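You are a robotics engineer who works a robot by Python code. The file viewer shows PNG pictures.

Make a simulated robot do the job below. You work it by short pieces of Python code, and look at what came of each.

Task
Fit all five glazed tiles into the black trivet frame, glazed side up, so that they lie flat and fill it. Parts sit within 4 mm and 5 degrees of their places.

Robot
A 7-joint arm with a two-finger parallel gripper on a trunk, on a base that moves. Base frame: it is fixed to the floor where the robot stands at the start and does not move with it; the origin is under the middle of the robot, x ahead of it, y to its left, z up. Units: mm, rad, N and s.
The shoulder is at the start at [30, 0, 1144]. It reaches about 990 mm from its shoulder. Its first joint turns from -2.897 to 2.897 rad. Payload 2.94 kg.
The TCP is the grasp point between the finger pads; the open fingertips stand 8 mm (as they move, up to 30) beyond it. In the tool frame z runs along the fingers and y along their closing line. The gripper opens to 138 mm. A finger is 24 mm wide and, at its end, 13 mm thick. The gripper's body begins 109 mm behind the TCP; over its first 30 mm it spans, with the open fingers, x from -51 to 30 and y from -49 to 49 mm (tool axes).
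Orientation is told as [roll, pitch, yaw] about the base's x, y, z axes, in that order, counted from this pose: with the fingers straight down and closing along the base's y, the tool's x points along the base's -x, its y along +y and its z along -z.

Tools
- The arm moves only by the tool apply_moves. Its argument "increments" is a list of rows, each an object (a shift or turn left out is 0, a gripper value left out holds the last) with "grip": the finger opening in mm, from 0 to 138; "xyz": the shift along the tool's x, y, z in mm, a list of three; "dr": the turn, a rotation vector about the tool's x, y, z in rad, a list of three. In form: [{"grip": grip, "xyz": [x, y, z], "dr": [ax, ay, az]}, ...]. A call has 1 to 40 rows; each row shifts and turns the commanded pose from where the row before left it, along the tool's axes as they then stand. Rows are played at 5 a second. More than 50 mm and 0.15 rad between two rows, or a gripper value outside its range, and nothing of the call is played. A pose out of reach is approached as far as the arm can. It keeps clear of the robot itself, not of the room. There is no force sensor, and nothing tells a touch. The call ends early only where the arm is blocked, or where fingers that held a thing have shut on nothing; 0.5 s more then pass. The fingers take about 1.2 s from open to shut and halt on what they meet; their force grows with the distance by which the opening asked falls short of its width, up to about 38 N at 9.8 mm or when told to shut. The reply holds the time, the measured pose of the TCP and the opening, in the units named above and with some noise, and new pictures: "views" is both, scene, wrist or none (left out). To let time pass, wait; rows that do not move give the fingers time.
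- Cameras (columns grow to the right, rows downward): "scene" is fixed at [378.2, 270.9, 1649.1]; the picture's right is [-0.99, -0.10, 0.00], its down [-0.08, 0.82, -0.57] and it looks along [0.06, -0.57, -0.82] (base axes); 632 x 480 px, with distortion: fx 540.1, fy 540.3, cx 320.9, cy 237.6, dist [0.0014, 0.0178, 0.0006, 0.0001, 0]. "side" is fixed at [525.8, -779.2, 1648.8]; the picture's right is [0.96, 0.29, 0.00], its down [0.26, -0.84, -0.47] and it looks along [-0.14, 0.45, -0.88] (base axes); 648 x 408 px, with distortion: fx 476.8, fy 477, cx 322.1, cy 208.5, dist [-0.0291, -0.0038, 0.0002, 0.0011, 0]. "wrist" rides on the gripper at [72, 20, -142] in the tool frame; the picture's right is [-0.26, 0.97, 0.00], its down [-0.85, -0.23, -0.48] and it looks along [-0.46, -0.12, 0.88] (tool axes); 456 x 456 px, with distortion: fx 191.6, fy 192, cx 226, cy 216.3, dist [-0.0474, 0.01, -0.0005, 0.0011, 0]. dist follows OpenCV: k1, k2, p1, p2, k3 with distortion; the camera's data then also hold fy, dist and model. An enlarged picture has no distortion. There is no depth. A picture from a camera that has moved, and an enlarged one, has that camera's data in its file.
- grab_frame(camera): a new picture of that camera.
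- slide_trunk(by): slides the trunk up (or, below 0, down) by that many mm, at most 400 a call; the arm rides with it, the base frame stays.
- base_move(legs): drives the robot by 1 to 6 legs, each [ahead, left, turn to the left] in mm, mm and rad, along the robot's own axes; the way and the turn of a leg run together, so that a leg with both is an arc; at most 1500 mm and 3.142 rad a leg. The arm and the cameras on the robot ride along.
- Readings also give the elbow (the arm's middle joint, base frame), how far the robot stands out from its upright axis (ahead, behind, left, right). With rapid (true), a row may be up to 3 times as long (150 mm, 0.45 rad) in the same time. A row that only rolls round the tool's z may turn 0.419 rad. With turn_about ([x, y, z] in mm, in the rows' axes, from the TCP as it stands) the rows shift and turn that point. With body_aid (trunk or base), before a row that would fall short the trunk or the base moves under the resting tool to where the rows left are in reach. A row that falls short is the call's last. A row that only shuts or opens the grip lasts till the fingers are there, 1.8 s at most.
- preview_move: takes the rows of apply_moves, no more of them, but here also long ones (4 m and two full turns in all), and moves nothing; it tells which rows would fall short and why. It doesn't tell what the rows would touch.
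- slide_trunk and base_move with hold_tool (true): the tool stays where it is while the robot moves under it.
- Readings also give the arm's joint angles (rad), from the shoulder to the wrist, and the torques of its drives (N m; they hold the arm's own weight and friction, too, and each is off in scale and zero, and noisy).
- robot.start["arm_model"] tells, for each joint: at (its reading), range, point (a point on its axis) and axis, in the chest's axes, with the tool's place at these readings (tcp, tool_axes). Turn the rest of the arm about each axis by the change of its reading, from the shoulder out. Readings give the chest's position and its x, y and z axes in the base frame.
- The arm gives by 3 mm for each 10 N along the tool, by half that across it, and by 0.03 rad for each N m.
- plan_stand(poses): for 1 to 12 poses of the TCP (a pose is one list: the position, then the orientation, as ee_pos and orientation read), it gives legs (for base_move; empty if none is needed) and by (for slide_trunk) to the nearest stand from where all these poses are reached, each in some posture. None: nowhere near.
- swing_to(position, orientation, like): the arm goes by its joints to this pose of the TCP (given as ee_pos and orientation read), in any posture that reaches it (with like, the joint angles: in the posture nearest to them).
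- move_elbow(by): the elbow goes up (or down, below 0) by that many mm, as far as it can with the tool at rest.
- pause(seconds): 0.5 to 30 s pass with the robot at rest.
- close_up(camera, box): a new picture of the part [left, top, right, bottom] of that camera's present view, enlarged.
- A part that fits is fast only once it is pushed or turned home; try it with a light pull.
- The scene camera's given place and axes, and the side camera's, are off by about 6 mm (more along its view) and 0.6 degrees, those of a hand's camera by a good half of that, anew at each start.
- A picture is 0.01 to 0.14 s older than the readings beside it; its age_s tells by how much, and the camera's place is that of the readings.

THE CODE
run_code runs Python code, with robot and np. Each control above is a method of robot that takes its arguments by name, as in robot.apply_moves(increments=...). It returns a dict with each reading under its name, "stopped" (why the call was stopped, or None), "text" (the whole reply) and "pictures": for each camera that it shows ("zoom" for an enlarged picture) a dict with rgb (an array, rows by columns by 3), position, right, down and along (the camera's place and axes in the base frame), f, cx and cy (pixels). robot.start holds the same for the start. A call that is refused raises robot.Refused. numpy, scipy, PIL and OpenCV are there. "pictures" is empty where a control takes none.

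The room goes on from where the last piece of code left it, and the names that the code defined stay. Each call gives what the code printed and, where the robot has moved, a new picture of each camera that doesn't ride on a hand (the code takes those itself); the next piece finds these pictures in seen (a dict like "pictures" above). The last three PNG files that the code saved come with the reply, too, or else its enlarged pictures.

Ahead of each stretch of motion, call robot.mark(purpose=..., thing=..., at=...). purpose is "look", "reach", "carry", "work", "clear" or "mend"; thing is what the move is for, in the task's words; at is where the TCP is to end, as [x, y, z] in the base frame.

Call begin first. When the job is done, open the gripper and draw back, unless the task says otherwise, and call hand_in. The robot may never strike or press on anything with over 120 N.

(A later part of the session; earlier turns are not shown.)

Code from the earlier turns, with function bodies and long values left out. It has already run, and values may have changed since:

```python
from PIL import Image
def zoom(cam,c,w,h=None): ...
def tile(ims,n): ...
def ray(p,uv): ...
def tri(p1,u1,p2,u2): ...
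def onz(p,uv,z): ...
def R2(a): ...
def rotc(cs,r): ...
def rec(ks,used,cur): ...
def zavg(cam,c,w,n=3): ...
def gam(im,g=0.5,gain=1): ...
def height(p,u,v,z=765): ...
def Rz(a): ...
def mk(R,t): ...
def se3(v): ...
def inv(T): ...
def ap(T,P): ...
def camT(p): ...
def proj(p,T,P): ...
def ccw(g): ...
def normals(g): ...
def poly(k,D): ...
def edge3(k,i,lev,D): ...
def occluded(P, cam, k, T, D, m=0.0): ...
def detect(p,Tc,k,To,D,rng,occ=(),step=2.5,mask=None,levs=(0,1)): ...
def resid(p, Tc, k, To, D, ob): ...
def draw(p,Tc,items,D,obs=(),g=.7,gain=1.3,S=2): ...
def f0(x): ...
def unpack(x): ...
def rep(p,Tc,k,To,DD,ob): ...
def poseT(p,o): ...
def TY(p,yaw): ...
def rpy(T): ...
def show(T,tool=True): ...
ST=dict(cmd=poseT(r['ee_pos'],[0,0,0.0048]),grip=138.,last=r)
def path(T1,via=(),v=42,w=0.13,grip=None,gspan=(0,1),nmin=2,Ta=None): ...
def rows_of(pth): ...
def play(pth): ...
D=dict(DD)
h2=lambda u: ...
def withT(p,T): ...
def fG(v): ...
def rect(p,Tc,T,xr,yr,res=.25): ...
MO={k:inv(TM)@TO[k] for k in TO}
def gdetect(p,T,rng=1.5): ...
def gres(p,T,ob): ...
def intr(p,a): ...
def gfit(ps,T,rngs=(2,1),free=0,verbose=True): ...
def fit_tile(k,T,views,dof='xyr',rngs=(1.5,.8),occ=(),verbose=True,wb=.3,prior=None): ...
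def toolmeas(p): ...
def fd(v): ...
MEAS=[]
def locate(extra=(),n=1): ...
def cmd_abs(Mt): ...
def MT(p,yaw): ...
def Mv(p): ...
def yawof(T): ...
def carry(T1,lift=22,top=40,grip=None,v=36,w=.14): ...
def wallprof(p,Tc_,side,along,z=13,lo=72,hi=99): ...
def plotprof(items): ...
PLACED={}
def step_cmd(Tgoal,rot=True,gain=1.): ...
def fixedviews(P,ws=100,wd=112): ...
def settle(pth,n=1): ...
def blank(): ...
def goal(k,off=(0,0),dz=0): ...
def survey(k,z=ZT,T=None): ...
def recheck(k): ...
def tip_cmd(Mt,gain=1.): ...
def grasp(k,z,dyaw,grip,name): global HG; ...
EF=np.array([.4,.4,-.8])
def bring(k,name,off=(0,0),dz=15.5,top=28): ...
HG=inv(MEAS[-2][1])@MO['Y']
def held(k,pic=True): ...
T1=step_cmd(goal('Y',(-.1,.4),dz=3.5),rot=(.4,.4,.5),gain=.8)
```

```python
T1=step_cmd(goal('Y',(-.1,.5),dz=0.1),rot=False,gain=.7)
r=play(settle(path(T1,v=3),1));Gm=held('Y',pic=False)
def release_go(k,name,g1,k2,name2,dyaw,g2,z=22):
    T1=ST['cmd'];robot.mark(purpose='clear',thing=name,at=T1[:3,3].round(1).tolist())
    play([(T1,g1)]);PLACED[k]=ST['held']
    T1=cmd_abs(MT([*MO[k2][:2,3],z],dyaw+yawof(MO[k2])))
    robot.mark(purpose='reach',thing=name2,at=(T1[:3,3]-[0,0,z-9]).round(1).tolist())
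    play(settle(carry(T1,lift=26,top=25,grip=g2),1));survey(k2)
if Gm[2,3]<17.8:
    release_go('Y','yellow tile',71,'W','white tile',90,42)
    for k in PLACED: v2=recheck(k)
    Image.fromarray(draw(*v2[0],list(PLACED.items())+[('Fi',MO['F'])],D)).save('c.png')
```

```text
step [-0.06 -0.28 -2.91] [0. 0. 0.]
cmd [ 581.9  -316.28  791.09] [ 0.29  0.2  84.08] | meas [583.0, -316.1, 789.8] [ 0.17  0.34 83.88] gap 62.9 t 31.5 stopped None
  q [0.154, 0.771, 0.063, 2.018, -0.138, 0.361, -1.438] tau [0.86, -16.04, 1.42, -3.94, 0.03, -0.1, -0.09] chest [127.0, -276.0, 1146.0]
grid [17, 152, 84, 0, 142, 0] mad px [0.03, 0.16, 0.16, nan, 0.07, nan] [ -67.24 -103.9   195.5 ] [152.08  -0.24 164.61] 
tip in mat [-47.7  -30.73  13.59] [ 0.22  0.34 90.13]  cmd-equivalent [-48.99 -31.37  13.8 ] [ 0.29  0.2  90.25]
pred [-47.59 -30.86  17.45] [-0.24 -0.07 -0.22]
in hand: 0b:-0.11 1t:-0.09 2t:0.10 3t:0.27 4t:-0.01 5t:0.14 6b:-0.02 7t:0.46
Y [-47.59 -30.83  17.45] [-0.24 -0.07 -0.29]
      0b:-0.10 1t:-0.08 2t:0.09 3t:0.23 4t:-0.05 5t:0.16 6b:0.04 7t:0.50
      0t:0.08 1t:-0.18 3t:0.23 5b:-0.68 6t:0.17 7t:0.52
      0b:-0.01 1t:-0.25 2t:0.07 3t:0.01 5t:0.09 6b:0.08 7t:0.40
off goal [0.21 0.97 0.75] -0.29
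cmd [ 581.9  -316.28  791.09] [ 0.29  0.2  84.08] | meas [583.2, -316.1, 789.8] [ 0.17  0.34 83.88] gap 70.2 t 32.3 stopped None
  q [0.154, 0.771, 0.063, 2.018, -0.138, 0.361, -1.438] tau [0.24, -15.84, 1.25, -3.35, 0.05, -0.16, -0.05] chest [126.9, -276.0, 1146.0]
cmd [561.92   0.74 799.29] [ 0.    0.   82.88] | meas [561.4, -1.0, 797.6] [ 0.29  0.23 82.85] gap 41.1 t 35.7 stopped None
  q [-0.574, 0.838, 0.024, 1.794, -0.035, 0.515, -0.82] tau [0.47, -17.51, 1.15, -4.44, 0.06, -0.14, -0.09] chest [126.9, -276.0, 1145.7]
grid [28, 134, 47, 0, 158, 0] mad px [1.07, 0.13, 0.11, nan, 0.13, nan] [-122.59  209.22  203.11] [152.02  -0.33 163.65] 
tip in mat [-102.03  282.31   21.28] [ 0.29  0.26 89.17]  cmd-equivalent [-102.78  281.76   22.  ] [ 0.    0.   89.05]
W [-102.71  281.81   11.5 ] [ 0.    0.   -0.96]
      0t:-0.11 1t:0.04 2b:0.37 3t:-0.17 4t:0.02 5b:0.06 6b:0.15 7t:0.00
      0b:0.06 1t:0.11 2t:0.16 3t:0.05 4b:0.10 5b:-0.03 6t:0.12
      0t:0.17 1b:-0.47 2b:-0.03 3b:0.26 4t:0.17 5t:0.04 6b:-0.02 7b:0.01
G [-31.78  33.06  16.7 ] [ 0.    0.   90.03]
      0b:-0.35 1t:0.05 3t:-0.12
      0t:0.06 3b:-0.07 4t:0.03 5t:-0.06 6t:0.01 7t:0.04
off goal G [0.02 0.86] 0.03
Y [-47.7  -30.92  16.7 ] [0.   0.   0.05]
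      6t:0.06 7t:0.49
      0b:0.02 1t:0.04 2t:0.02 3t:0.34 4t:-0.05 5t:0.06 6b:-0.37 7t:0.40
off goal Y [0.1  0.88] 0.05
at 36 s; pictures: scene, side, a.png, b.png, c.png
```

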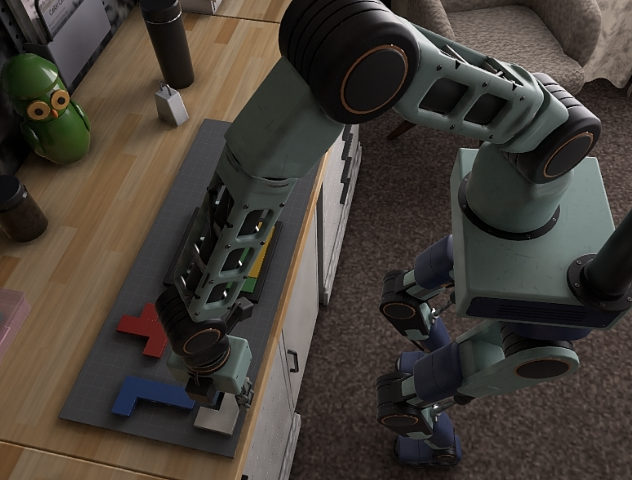

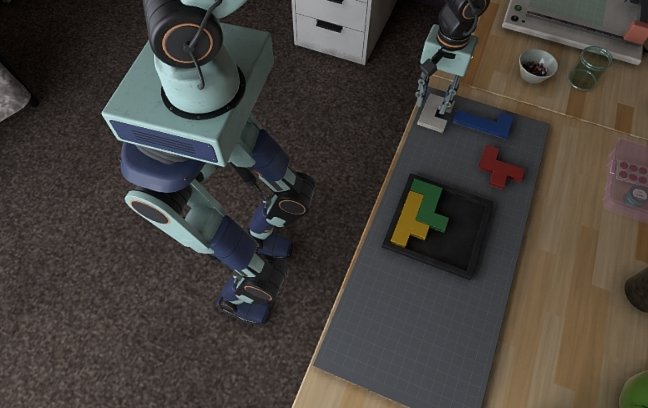

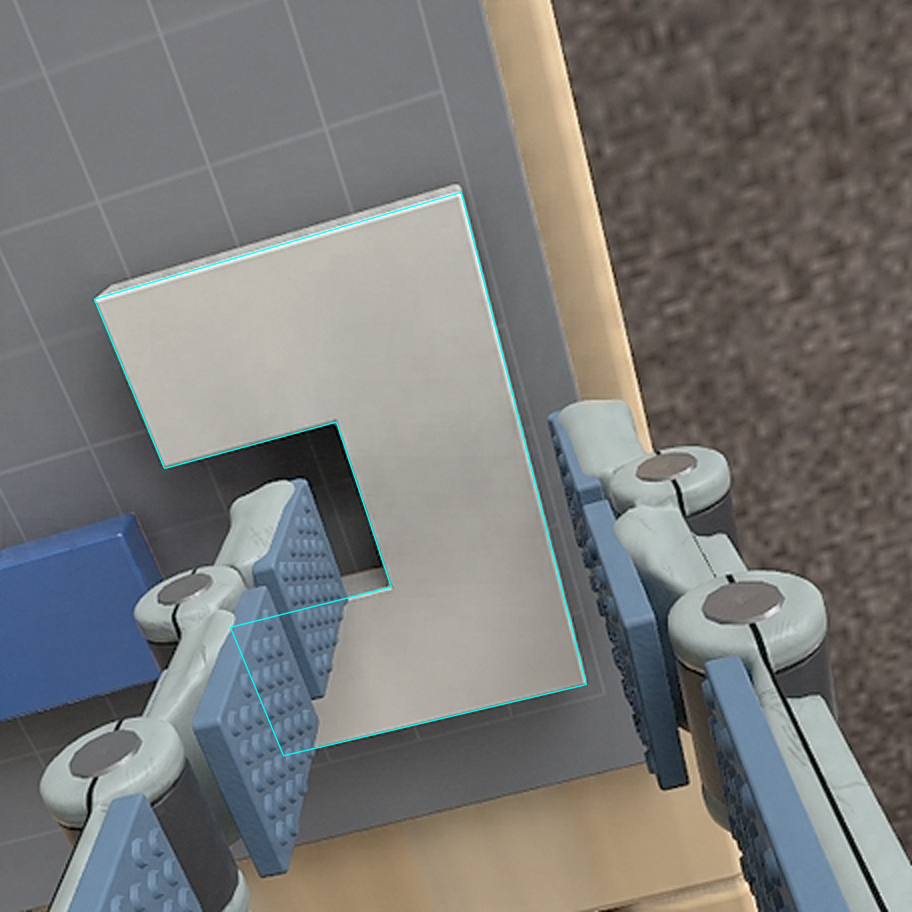

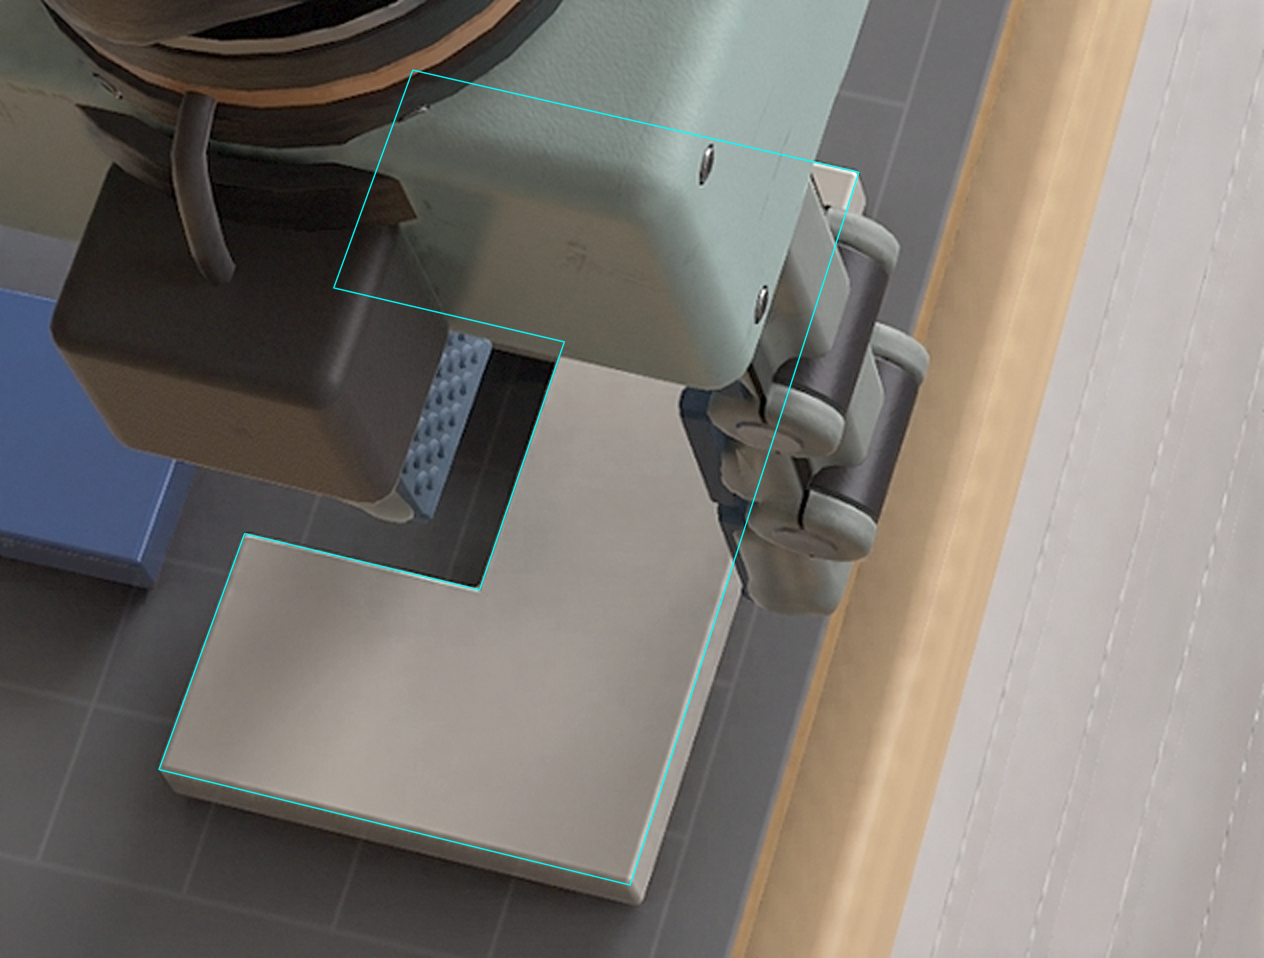

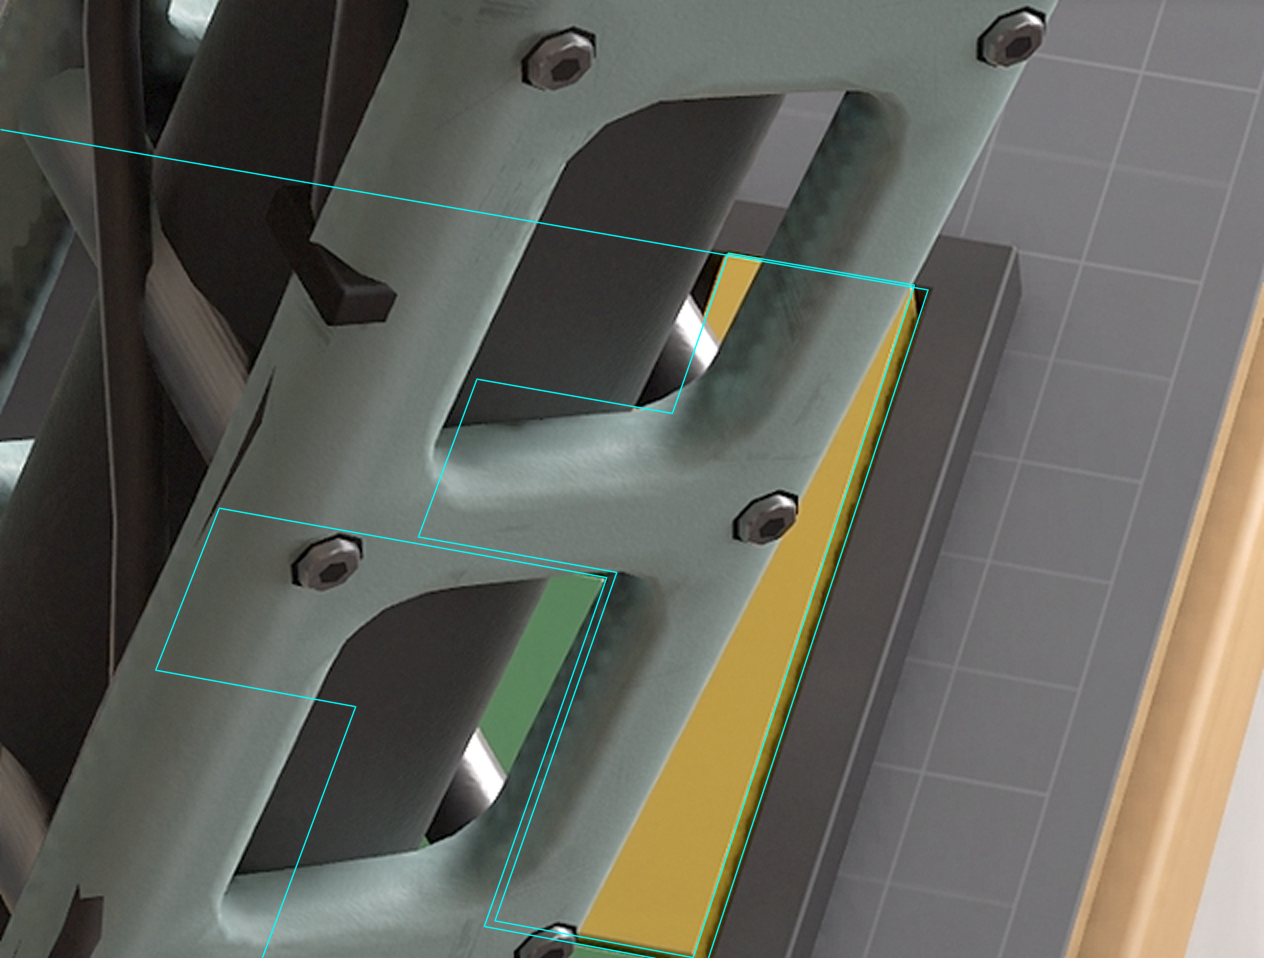

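```python
grasp('W',8.4,90,23,'white tile')
print(show(HG,False))
if abs(ST['last']['finger_gap']-30.7)<1 and ST['tip'][2,3]<9.7:
    EF=np.array([.9,.2,-.7])
    Gm=bring('W','white tile',off=(0,.7),dz=14.5)
```

```text
cmd [561.3    0.38 786.3 ] [ 0.    0.   82.87] | meas [561.9, -0.3, 785.6] [ 0.29  0.23 82.85] gap 30.7 t 37.2 stopped None
  q [-0.572, 0.867, 0.024, 1.789, -0.038, 0.492, -0.82] tau [-0.16, -17.11, 1.53, -4.52, 0.02, -0.01, -0.06] chest [127.0, -276.0, 1145.7]
grid [31, 127, 44, 0, 161, 0] mad px [0.9, 0.16, 0.12, nan, 0.13, nan] [-123.28  208.32  190.15] [151.99  -0.37 163.66] 
tip in mat [-102.85  281.56    8.37] [ 0.32  0.22 89.19]  cmd-equivalent [-103.35  281.35    9.01] [ 0.    0.   89.04]
W [-102.83  281.82   11.5 ] [ 0.    0.   -0.98]
      0t:-0.10 1t:-0.17 3t:0.00 4t:0.01 5b:-0.48 6b:0.19 7t:0.06
      1t:-0.07 2t:0.14 3t:0.08 4b:0.06 5b:-0.04 6t:0.18
      0t:0.18 1b:-0.80 2b:-0.04 3b:0.21 4t:0.16 5t:0.01 6b:-0.01 7b:0.02
[-0.25 -0.   -3.13] [-179.78    0.32  -89.83]
cmd [ 671.72 -229.61  806.05] [ 0.32  0.22 -6.  ] | meas [671.3, -230.0, 806.3] [ 0.4   0.   -5.84] gap 30.7 t 40.9 stopped None
  q [-0.293, 0.888, -0.293, 1.695, 0.412, 0.618, -0.127] tau [0.01, -18.46, -1.37, -5.45, -0.08, 0.0, -0.09] chest [128.4, -275.4, 1143.4]
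grid [72, 50, 61, 146, 369, 153] mad px [0.2, 0.14, 0.31, 0.4, 0.17, 0.14] [-40.82  83.21 210.32] [151.92  -0.62  74.74] 
tip in mat [33.21 64.84 28.64] [0.54 0.08 0.26]  cmd-equivalent [31.04 64.72 28.77] [0.32 0.22 0.17]
pred [33.46 64.81 31.77] [  0.13   0.22 -89.91]
in hand: 0t:-0.08 1t:0.20 3t:0.46 4t:-0.01 5b:-0.04 6b:0.23 7t:0.35
W [33.32 64.63 31.77] [  0.13   0.22 -89.71]
      0t:-0.05 1t:-0.06 3t:0.39 4t:0.07 5b:-0.53 6b:0.15 7t:0.07
      0t:-0.10 1t:0.03 2b:0.07 4t:0.04 5b:0.33 6b:0.16 7t:0.07
      0t:0.09 1b:-0.05 2b:0.14 3b:0.34 4t:-0.01 5t:0.23 6b:-0.03 7b:0.25
off goal [ 1.12  0.43 15.07] 0.29
at 41 s; pictures: scene, side, a.png, b.png
```

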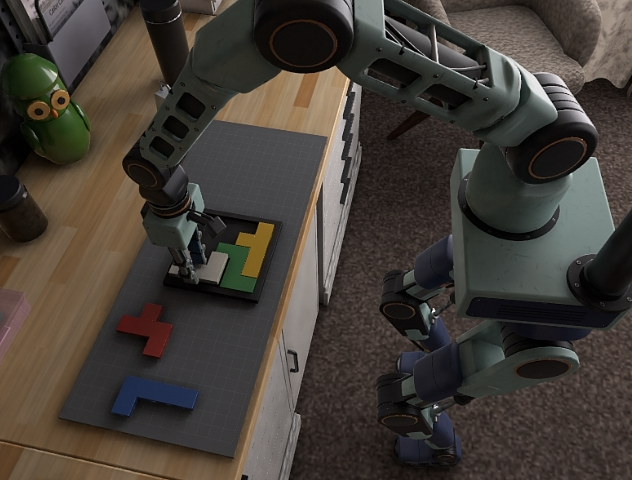

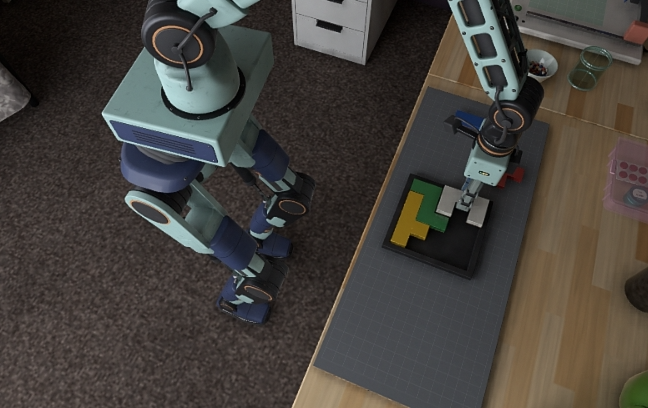

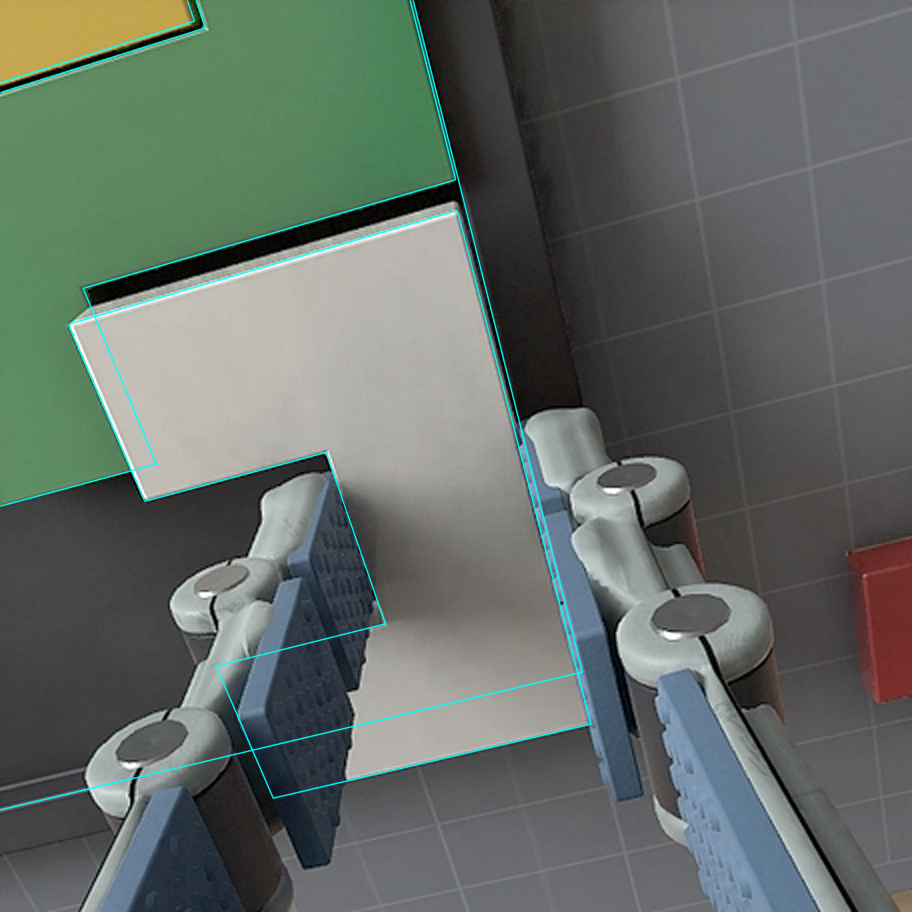

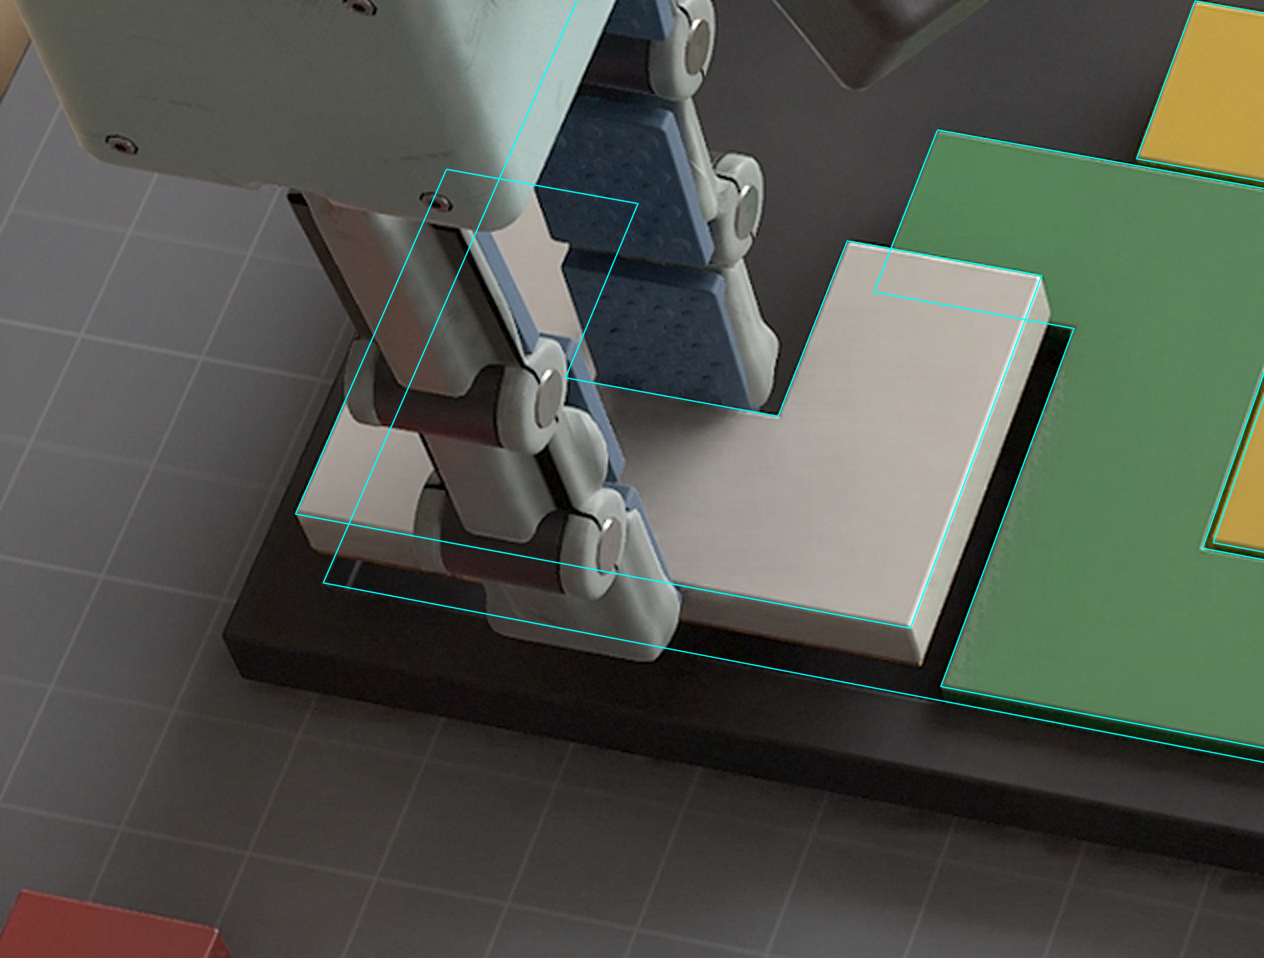

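```python
T1=step_cmd(goal('W',(0,.55),dz=9.8),rot=(.4,.4,.4),gain=.9)
r=play(settle(path(T1,v=3),2));Gm=held('W',pic=False)
```

```text
step [-1.01  0.11 -5.27] [-0.09  0.05 -0.12]
cmd [ 670.76 -229.36  800.78] [ 0.24  0.27 -6.12] | meas [672.6, -229.8, 800.5] [ 0.34  0.4  -5.9 ] gap 30.7 t 41.8 stopped None
  q [-0.291, 0.904, -0.29, 1.686, 0.412, 0.621, -0.126] tau [0.44, -18.87, -1.4, -5.03, -0.01, -0.06, -0.06] chest [128.4, -275.4, 1143.4]
grid [68, 49, 57, 146, 351, 155] mad px [0.18, 0.11, 0.29, 0.4, 0.18, 0.15] [-40.64  83.47 205.19] [152.4   -0.38  74.8 ] 
tip in mat [31.74 64.86 22.87] [0.44 0.61 0.33]  cmd-equivalent [30.03 64.83 23.5 ] [0.24 0.27 0.05]
pred [32.03 64.83 26.  ] [ -0.39   0.11 -89.84]
in hand: 0t:-0.06 1t:0.16 3t:0.45 4t:0.04 5b:-0.07 6b:0.16 7t:0.35
W [31.9  64.66 26.  ] [ -0.39   0.11 -89.68]
      0t:-0.02 1t:-0.06 3t:0.36 4t:0.12 5b:-0.54 6b:0.08 7t:0.09
      0t:-0.06 1t:0.06 2b:-0.03 3t:-0.75 4t:0.07 5b:0.35 6b:0.09 7t:0.12
      0t:0.06 1b:-0.09 2b:0.17 3b:0.32 4t:-0.07 5t:0.23 6b:-0.13 7b:-0.29
off goal [-0.3   0.46  9.3 ] 0.32
at 42 s; pictures: scene, side, a.png
```

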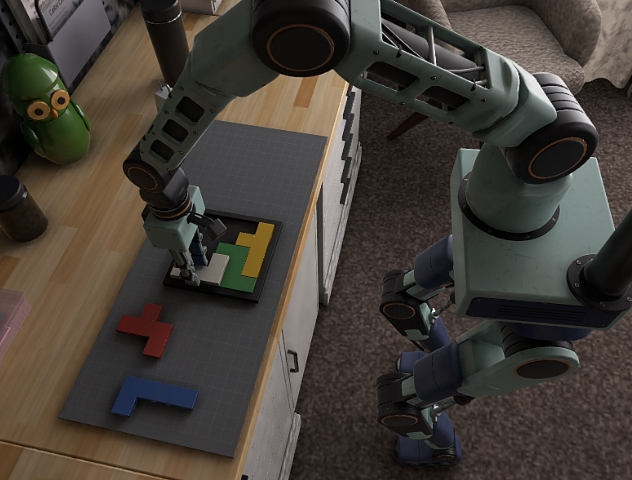

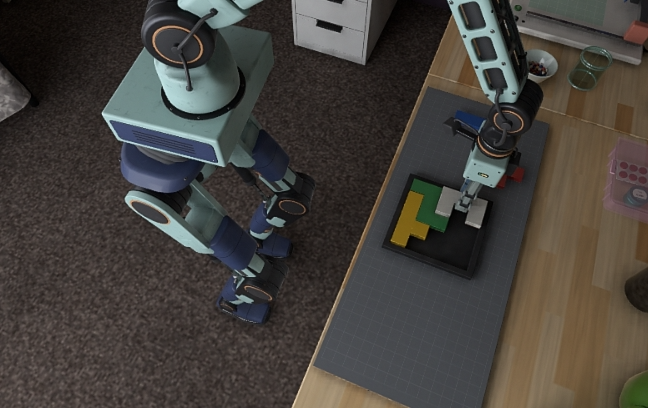

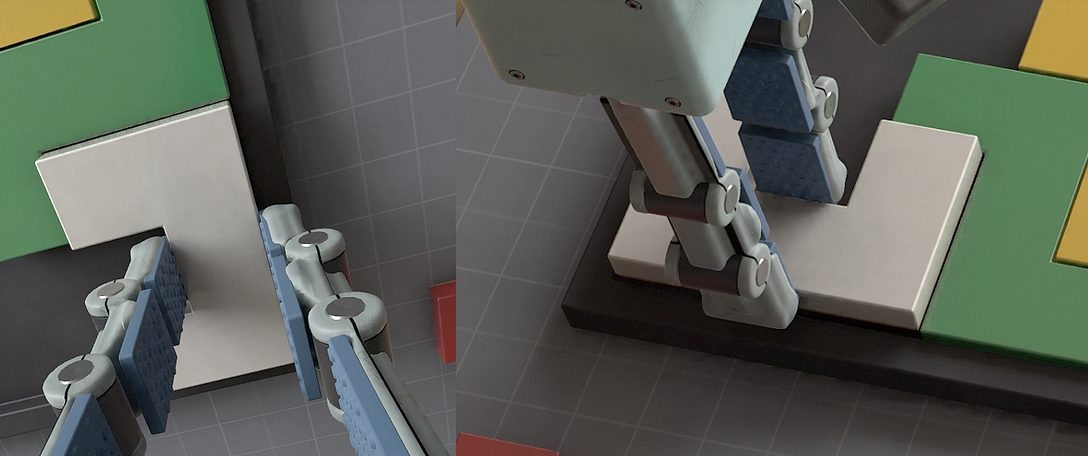

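```python
T1=step_cmd(goal('W',(-.1,.4),dz=1.1),rot=(.2,.2,.4),gain=.6)
r=play(settle(path(T1,v=3),2));Gm=held('W',pic=False)
```

```text
step [ 0.12 -0.03 -8.2 ] [-0.02 -0.08 -0.13]
cmd [ 670.84 -229.39  792.58] [ 0.21  0.19 -6.25] | meas [671.8, -229.9, 792.0] [ 0.29  0.34 -6.07] gap 30.7 t 43.5 stopped None
  q [-0.29, 0.92, -0.284, 1.682, 0.415, 0.607, -0.124] tau [0.08, -18.32, -0.46, -5.38, 0.2, -0.18, -0.12] chest [128.4, -275.5, 1143.4]
grid [60, 42, 52, 138, 310, 152] mad px [0.17, 0.13, 0.24, 0.41, 0.19, 0.14] [-40.91  84.29 196.99] [152.3   -0.32  74.65] 
tip in mat [31.67 65.22 14.8 ] [0.36 0.53 0.17]  cmd-equivalent [30.15 64.79 15.3 ] [ 0.21  0.19 -0.08]
pred [31.95 65.2  17.93] [ -0.32   0.03 -90.  ]
in hand: 0t:-0.06 1t:0.13 3t:0.45 4t:0.03 5b:-0.46 6b:-1.20 7t:0.36
W [31.83 64.97 17.93] [ -0.32   0.03 -89.8 ]
      0t:-0.05 1t:-0.10 3t:0.33 4t:0.10 5b:-0.47 7t:0.03
      0t:-0.05 1t:0.02 2b:0.02 4t:0.03 5b:0.50 7t:0.06
      0t:0.02 1b:0.12 2b:-0.98 3b:0.17 4t:-0.07 5t:0.35 6b:-0.32
off goal [-0.37  0.77  1.23] 0.2
at 44 s; pictures: scene, side, a.png
```

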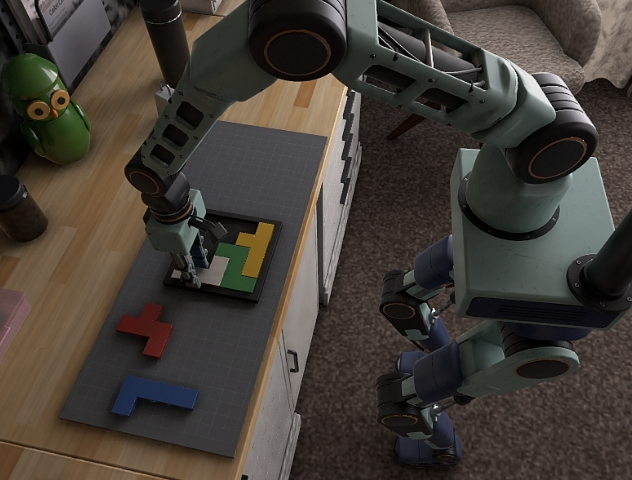

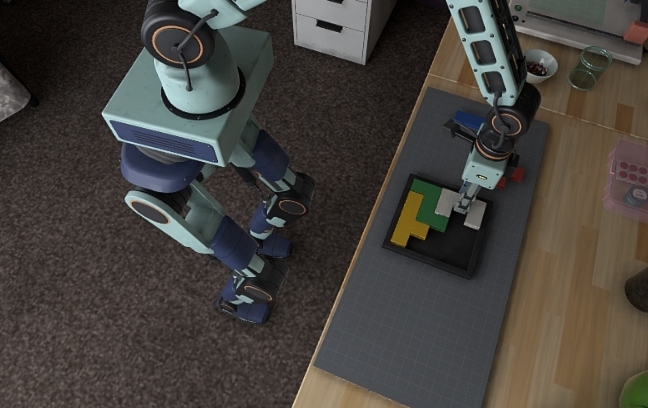

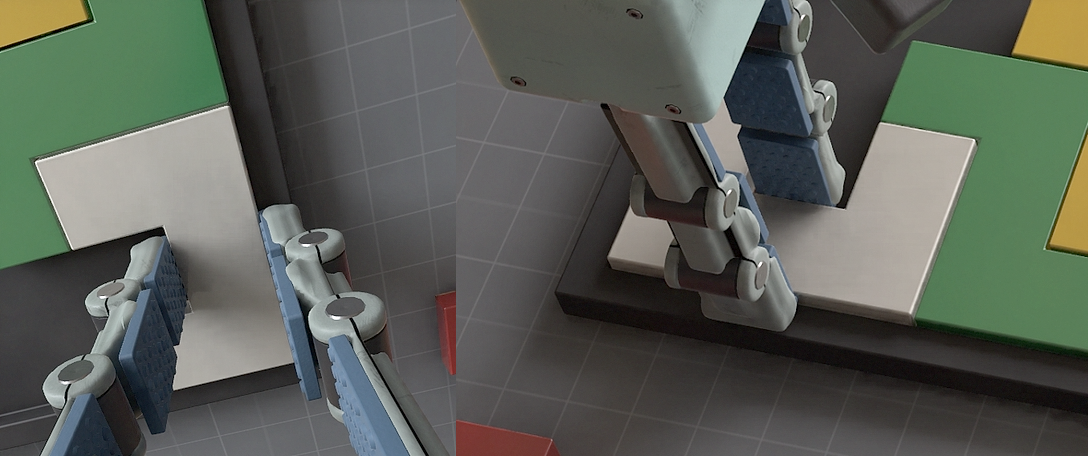

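```python
release_go('W','white tile',42,'B','blue tile',0,None)
for k in PLACED: v2=recheck(k)
Image.fromarray(draw(*v2[1],list(PLACED.items())+[('Fi',MO['F'])],D)).save('c.png')
```

```text
cmd [ 670.84 -229.39  792.58] [ 0.21  0.19 -6.25] | meas [671.9, -229.7, 791.7] [ 0.29  0.34 -6.07] gap 41.3 t 44.1 stopped None
  q [-0.29, 0.922, -0.284, 1.681, 0.415, 0.606, -0.124] tau [0.65, -18.01, -1.3, -4.79, -0.01, 0.03, -0.11] chest [128.4, -275.4, 1143.5]
cmd [691.33  -5.95 799.29] [ 0.    0.   -6.15] | meas [690.6, -4.5, 799.5] [ 0.11  0.   -6.07] gap 41.3 t 46.7 stopped None
  q [-0.665, 1.073, -0.333, 1.318, 0.408, 0.817, 0.325] tau [0.84, -20.72, -1.57, -5.74, 0.12, -0.11, -0.1] chest [126.5, -276.9, 1144.3]
grid [88, 115, 69, 0, 210, 0] mad px [0.16, 0.33, 0.52, nan, 0.11, nan] [-46.52 311.69 203.88] [151.88  -0.13  74.58] 
tip in mat [ 27.18 291.61  22.25] [0.07 0.17 0.1 ]  cmd-equivalent [ 26.61 289.03  22.  ] [0.   0.   0.02]
B [ 26.72 288.93  11.5 ] [0.   0.   0.01]
      1b:-0.15 2b:-0.38 3b:0.13 4t:0.00 5t:0.11
      1b:-0.08 2b:-0.58 3b:0.09 4t:0.03 5t:0.04
      0t:0.44 1b:-0.94 2t:0.31 3b:0.15 4b:-0.29 5t:-0.06
G [-31.84  33.04  16.7 ] [ 0.    0.   90.02]
      0b:-0.28 1t:0.02 3t:0.01 4t:0.02 6t:0.01
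      0t:0.02 3b:-0.09 4t:0.09 5t:-0.07 6t:-0.04 7t:0.05
off goal G [-0.04  0.84] 0.02
Y [-47.63 -30.91  16.7 ] [ 0.    0.   -0.16]
      0t:0.01 1t:-0.07 3t:0.27 5b:-0.82 6t:0.12 7t:0.54
      0b:-0.07 1t:-0.03 2t:0.10 3t:0.08 4t:-0.05 5t:0.21 6b:-0.31 7t:0.43
off goal Y [0.17 0.89] -0.16
W [31.7  65.13 16.7 ] [  0.     0.   -89.95]
      0t:-0.05 1t:0.12 2b:0.16 3t:0.07 4t:-0.07 7t:0.06
      0t:0.15 1b:0.28 2b:-0.97 3b:0.34 4t:-0.00 5t:0.07
off goal W [-0.5   0.93] 0.05
at 47 s; pictures: scene, side, a.png, b.png, c.png
```

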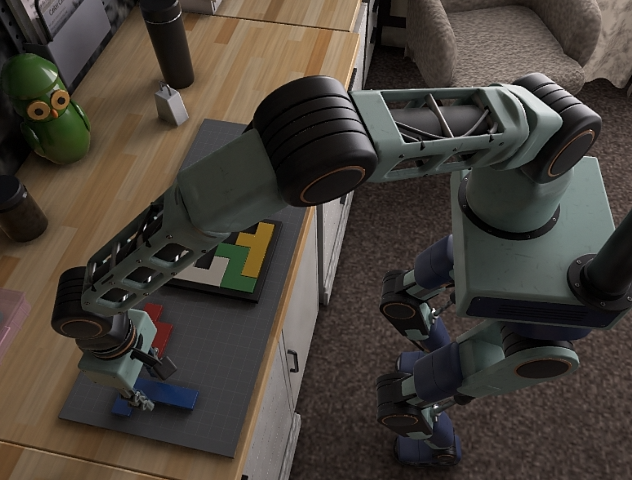

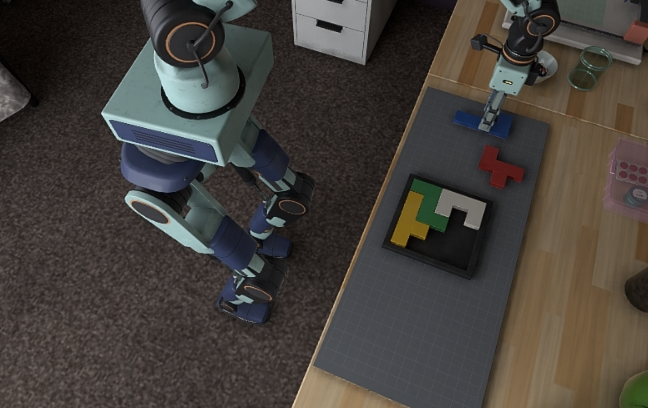

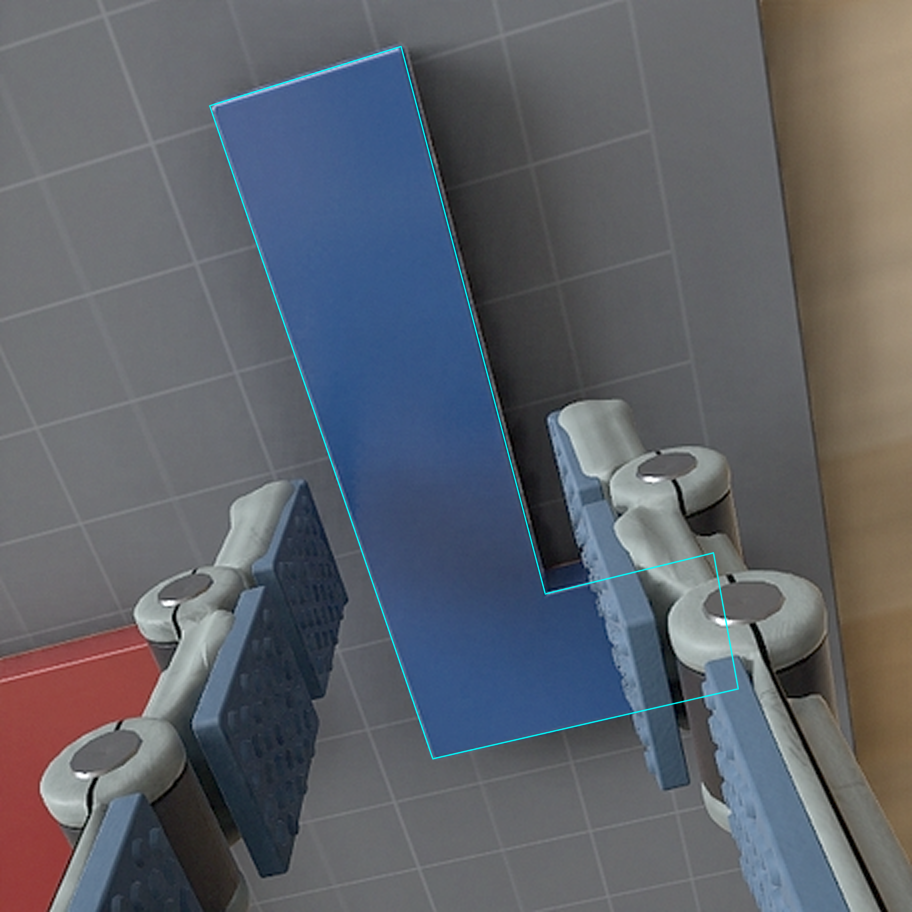

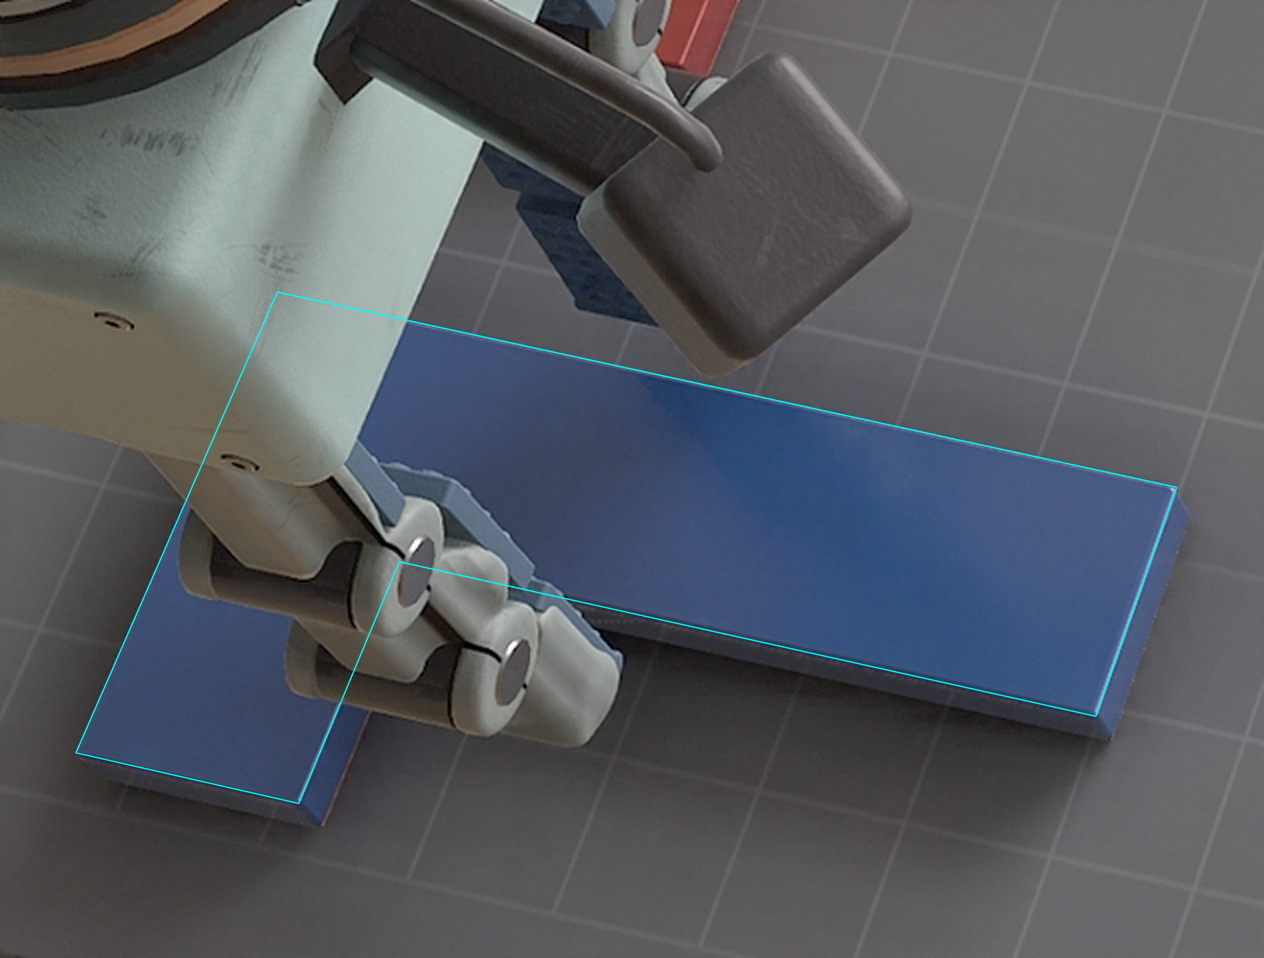

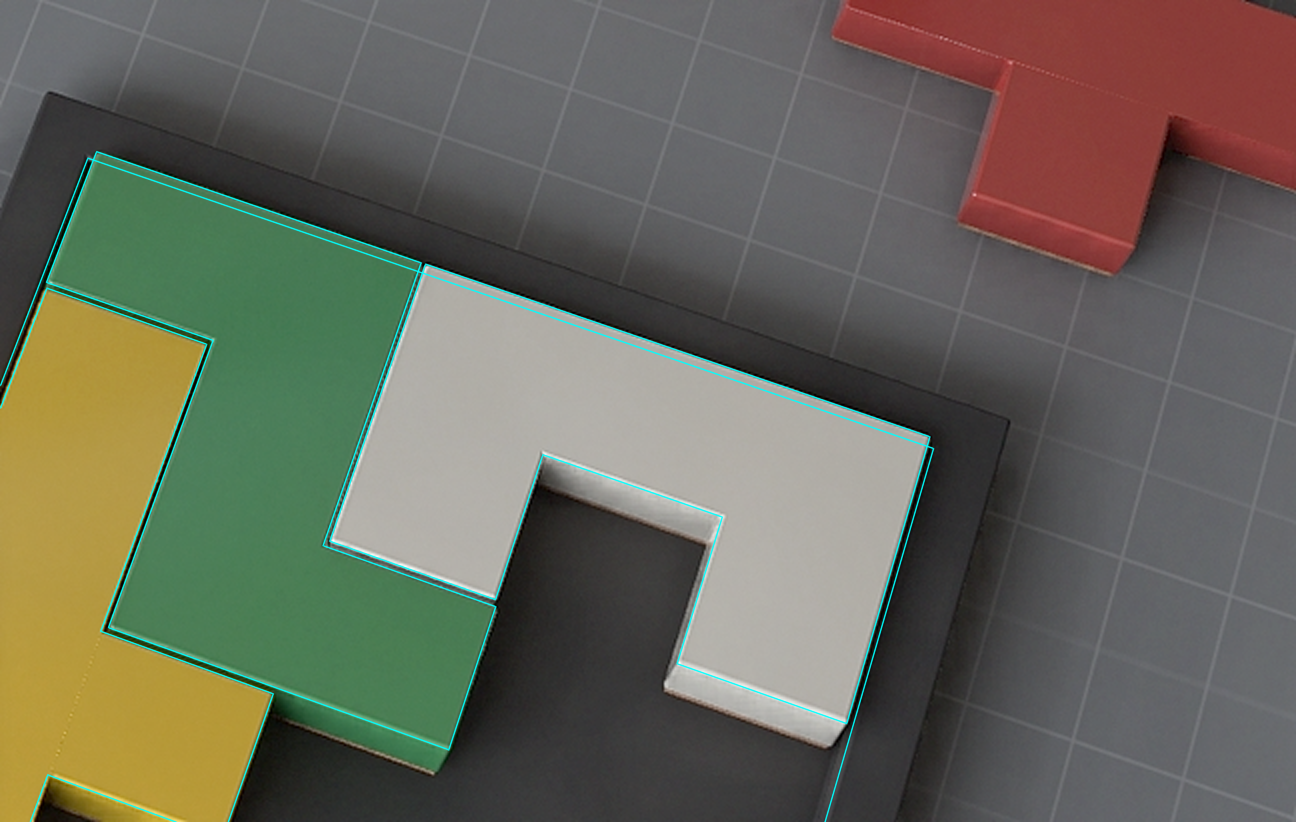

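```python
grasp('B',8.4,0,23,'blue tile')
print(show(HG,False))
if abs(ST['last']['finger_gap']-30.7)<1 and ST['tip'][2,3]<9.7:
    EF=np.array([1.4,-.2,-.5])
    Gm=bring('B','blue tile',off=(.1,.1),dz=14.8,top=32)
```

```text
cmd [690.72  -8.19 785.48] [ 0.    0.   -6.16] | meas [690.0, -7.0, 784.6] [ 0.29  0.06 -6.07] gap 30.8 t 48.5 stopped None
  q [-0.651, 1.096, -0.323, 1.318, 0.415, 0.792, 0.312] tau [0.74, -21.0, -2.0, -5.74, -0.09, -0.11, -0.01] chest [126.4, -276.9, 1144.3]
grid [68, 115, 66, 0, 174, 0] mad px [0.16, 0.39, 0.53, nan, 0.13, nan] [-45.95 307.67 189.43] [151.94  -0.37  74.61] 
tip in mat [ 27.76 288.41   7.72] [0.31 0.17 0.13]  cmd-equivalent [ 26.23 286.73   8.19] [0.   0.   0.01]
B [ 26.71 288.07  11.5 ] [0.   0.   0.04]
      1b:-0.14 2b:-0.28 3b:0.13 4t:0.02 5t:0.10
      1b:-0.10 3b:0.08 4t:0.04 5t:0.05
      0t:0.41 1b:-1.12 2t:0.30 3b:0.14 4b:-0.28 5t:-0.05
[ 1.06 -0.31 -3.78] [ 179.69    0.17 -179.91]
cmd [ 649.31 -355.81  805.5 ] [ 0.31  0.17 -6.08] | meas [650.1, -356.3, 805.8] [ 0.23  0.06 -6.07] gap 30.8 t 52.0 stopped None
  q [-0.056, 0.867, -0.295, 1.758, 0.422, 0.581, -0.386] tau [0.15, -18.39, -1.45, -4.83, 0.08, -0.09, -0.06] chest [126.5, -276.9, 1144.0]
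grid [64, 126, 21, 82, 412, 127] mad px [0.1, 0.27, 0.51, 0.3, 0.16, 0.17] [-48.98 -42.78 208.78] [151.93  -0.3   74.61] 
tip in mat [ 24.7  -62.28  27.07] [0.24 0.18 0.13]  cmd-equivalent [ 22.34 -63.17  28.22] [0.31 0.17 0.09]
pred [ 23.66 -62.61  30.86] [-0.07  0.01  0.04]
in hand: 1b:-0.07 2b:-0.24 3b:0.02 4t:0.03 5t:0.09
B [ 23.63 -62.63  30.86] [-0.07  0.01  0.03]
      1b:-0.09 2b:-0.22 3b:-0.01 4t:0.01 5t:0.11
      0b:0.17 1b:-0.07 2b:0.07 4t:0.08 5t:-0.02
      1b:-0.94 2t:0.30 3b:0.08 4b:-0.36 5t:-0.02
off goal [ 1.03  1.17 14.16] 0.03
at 52 s; pictures: scene, side, a.png, b.png
```

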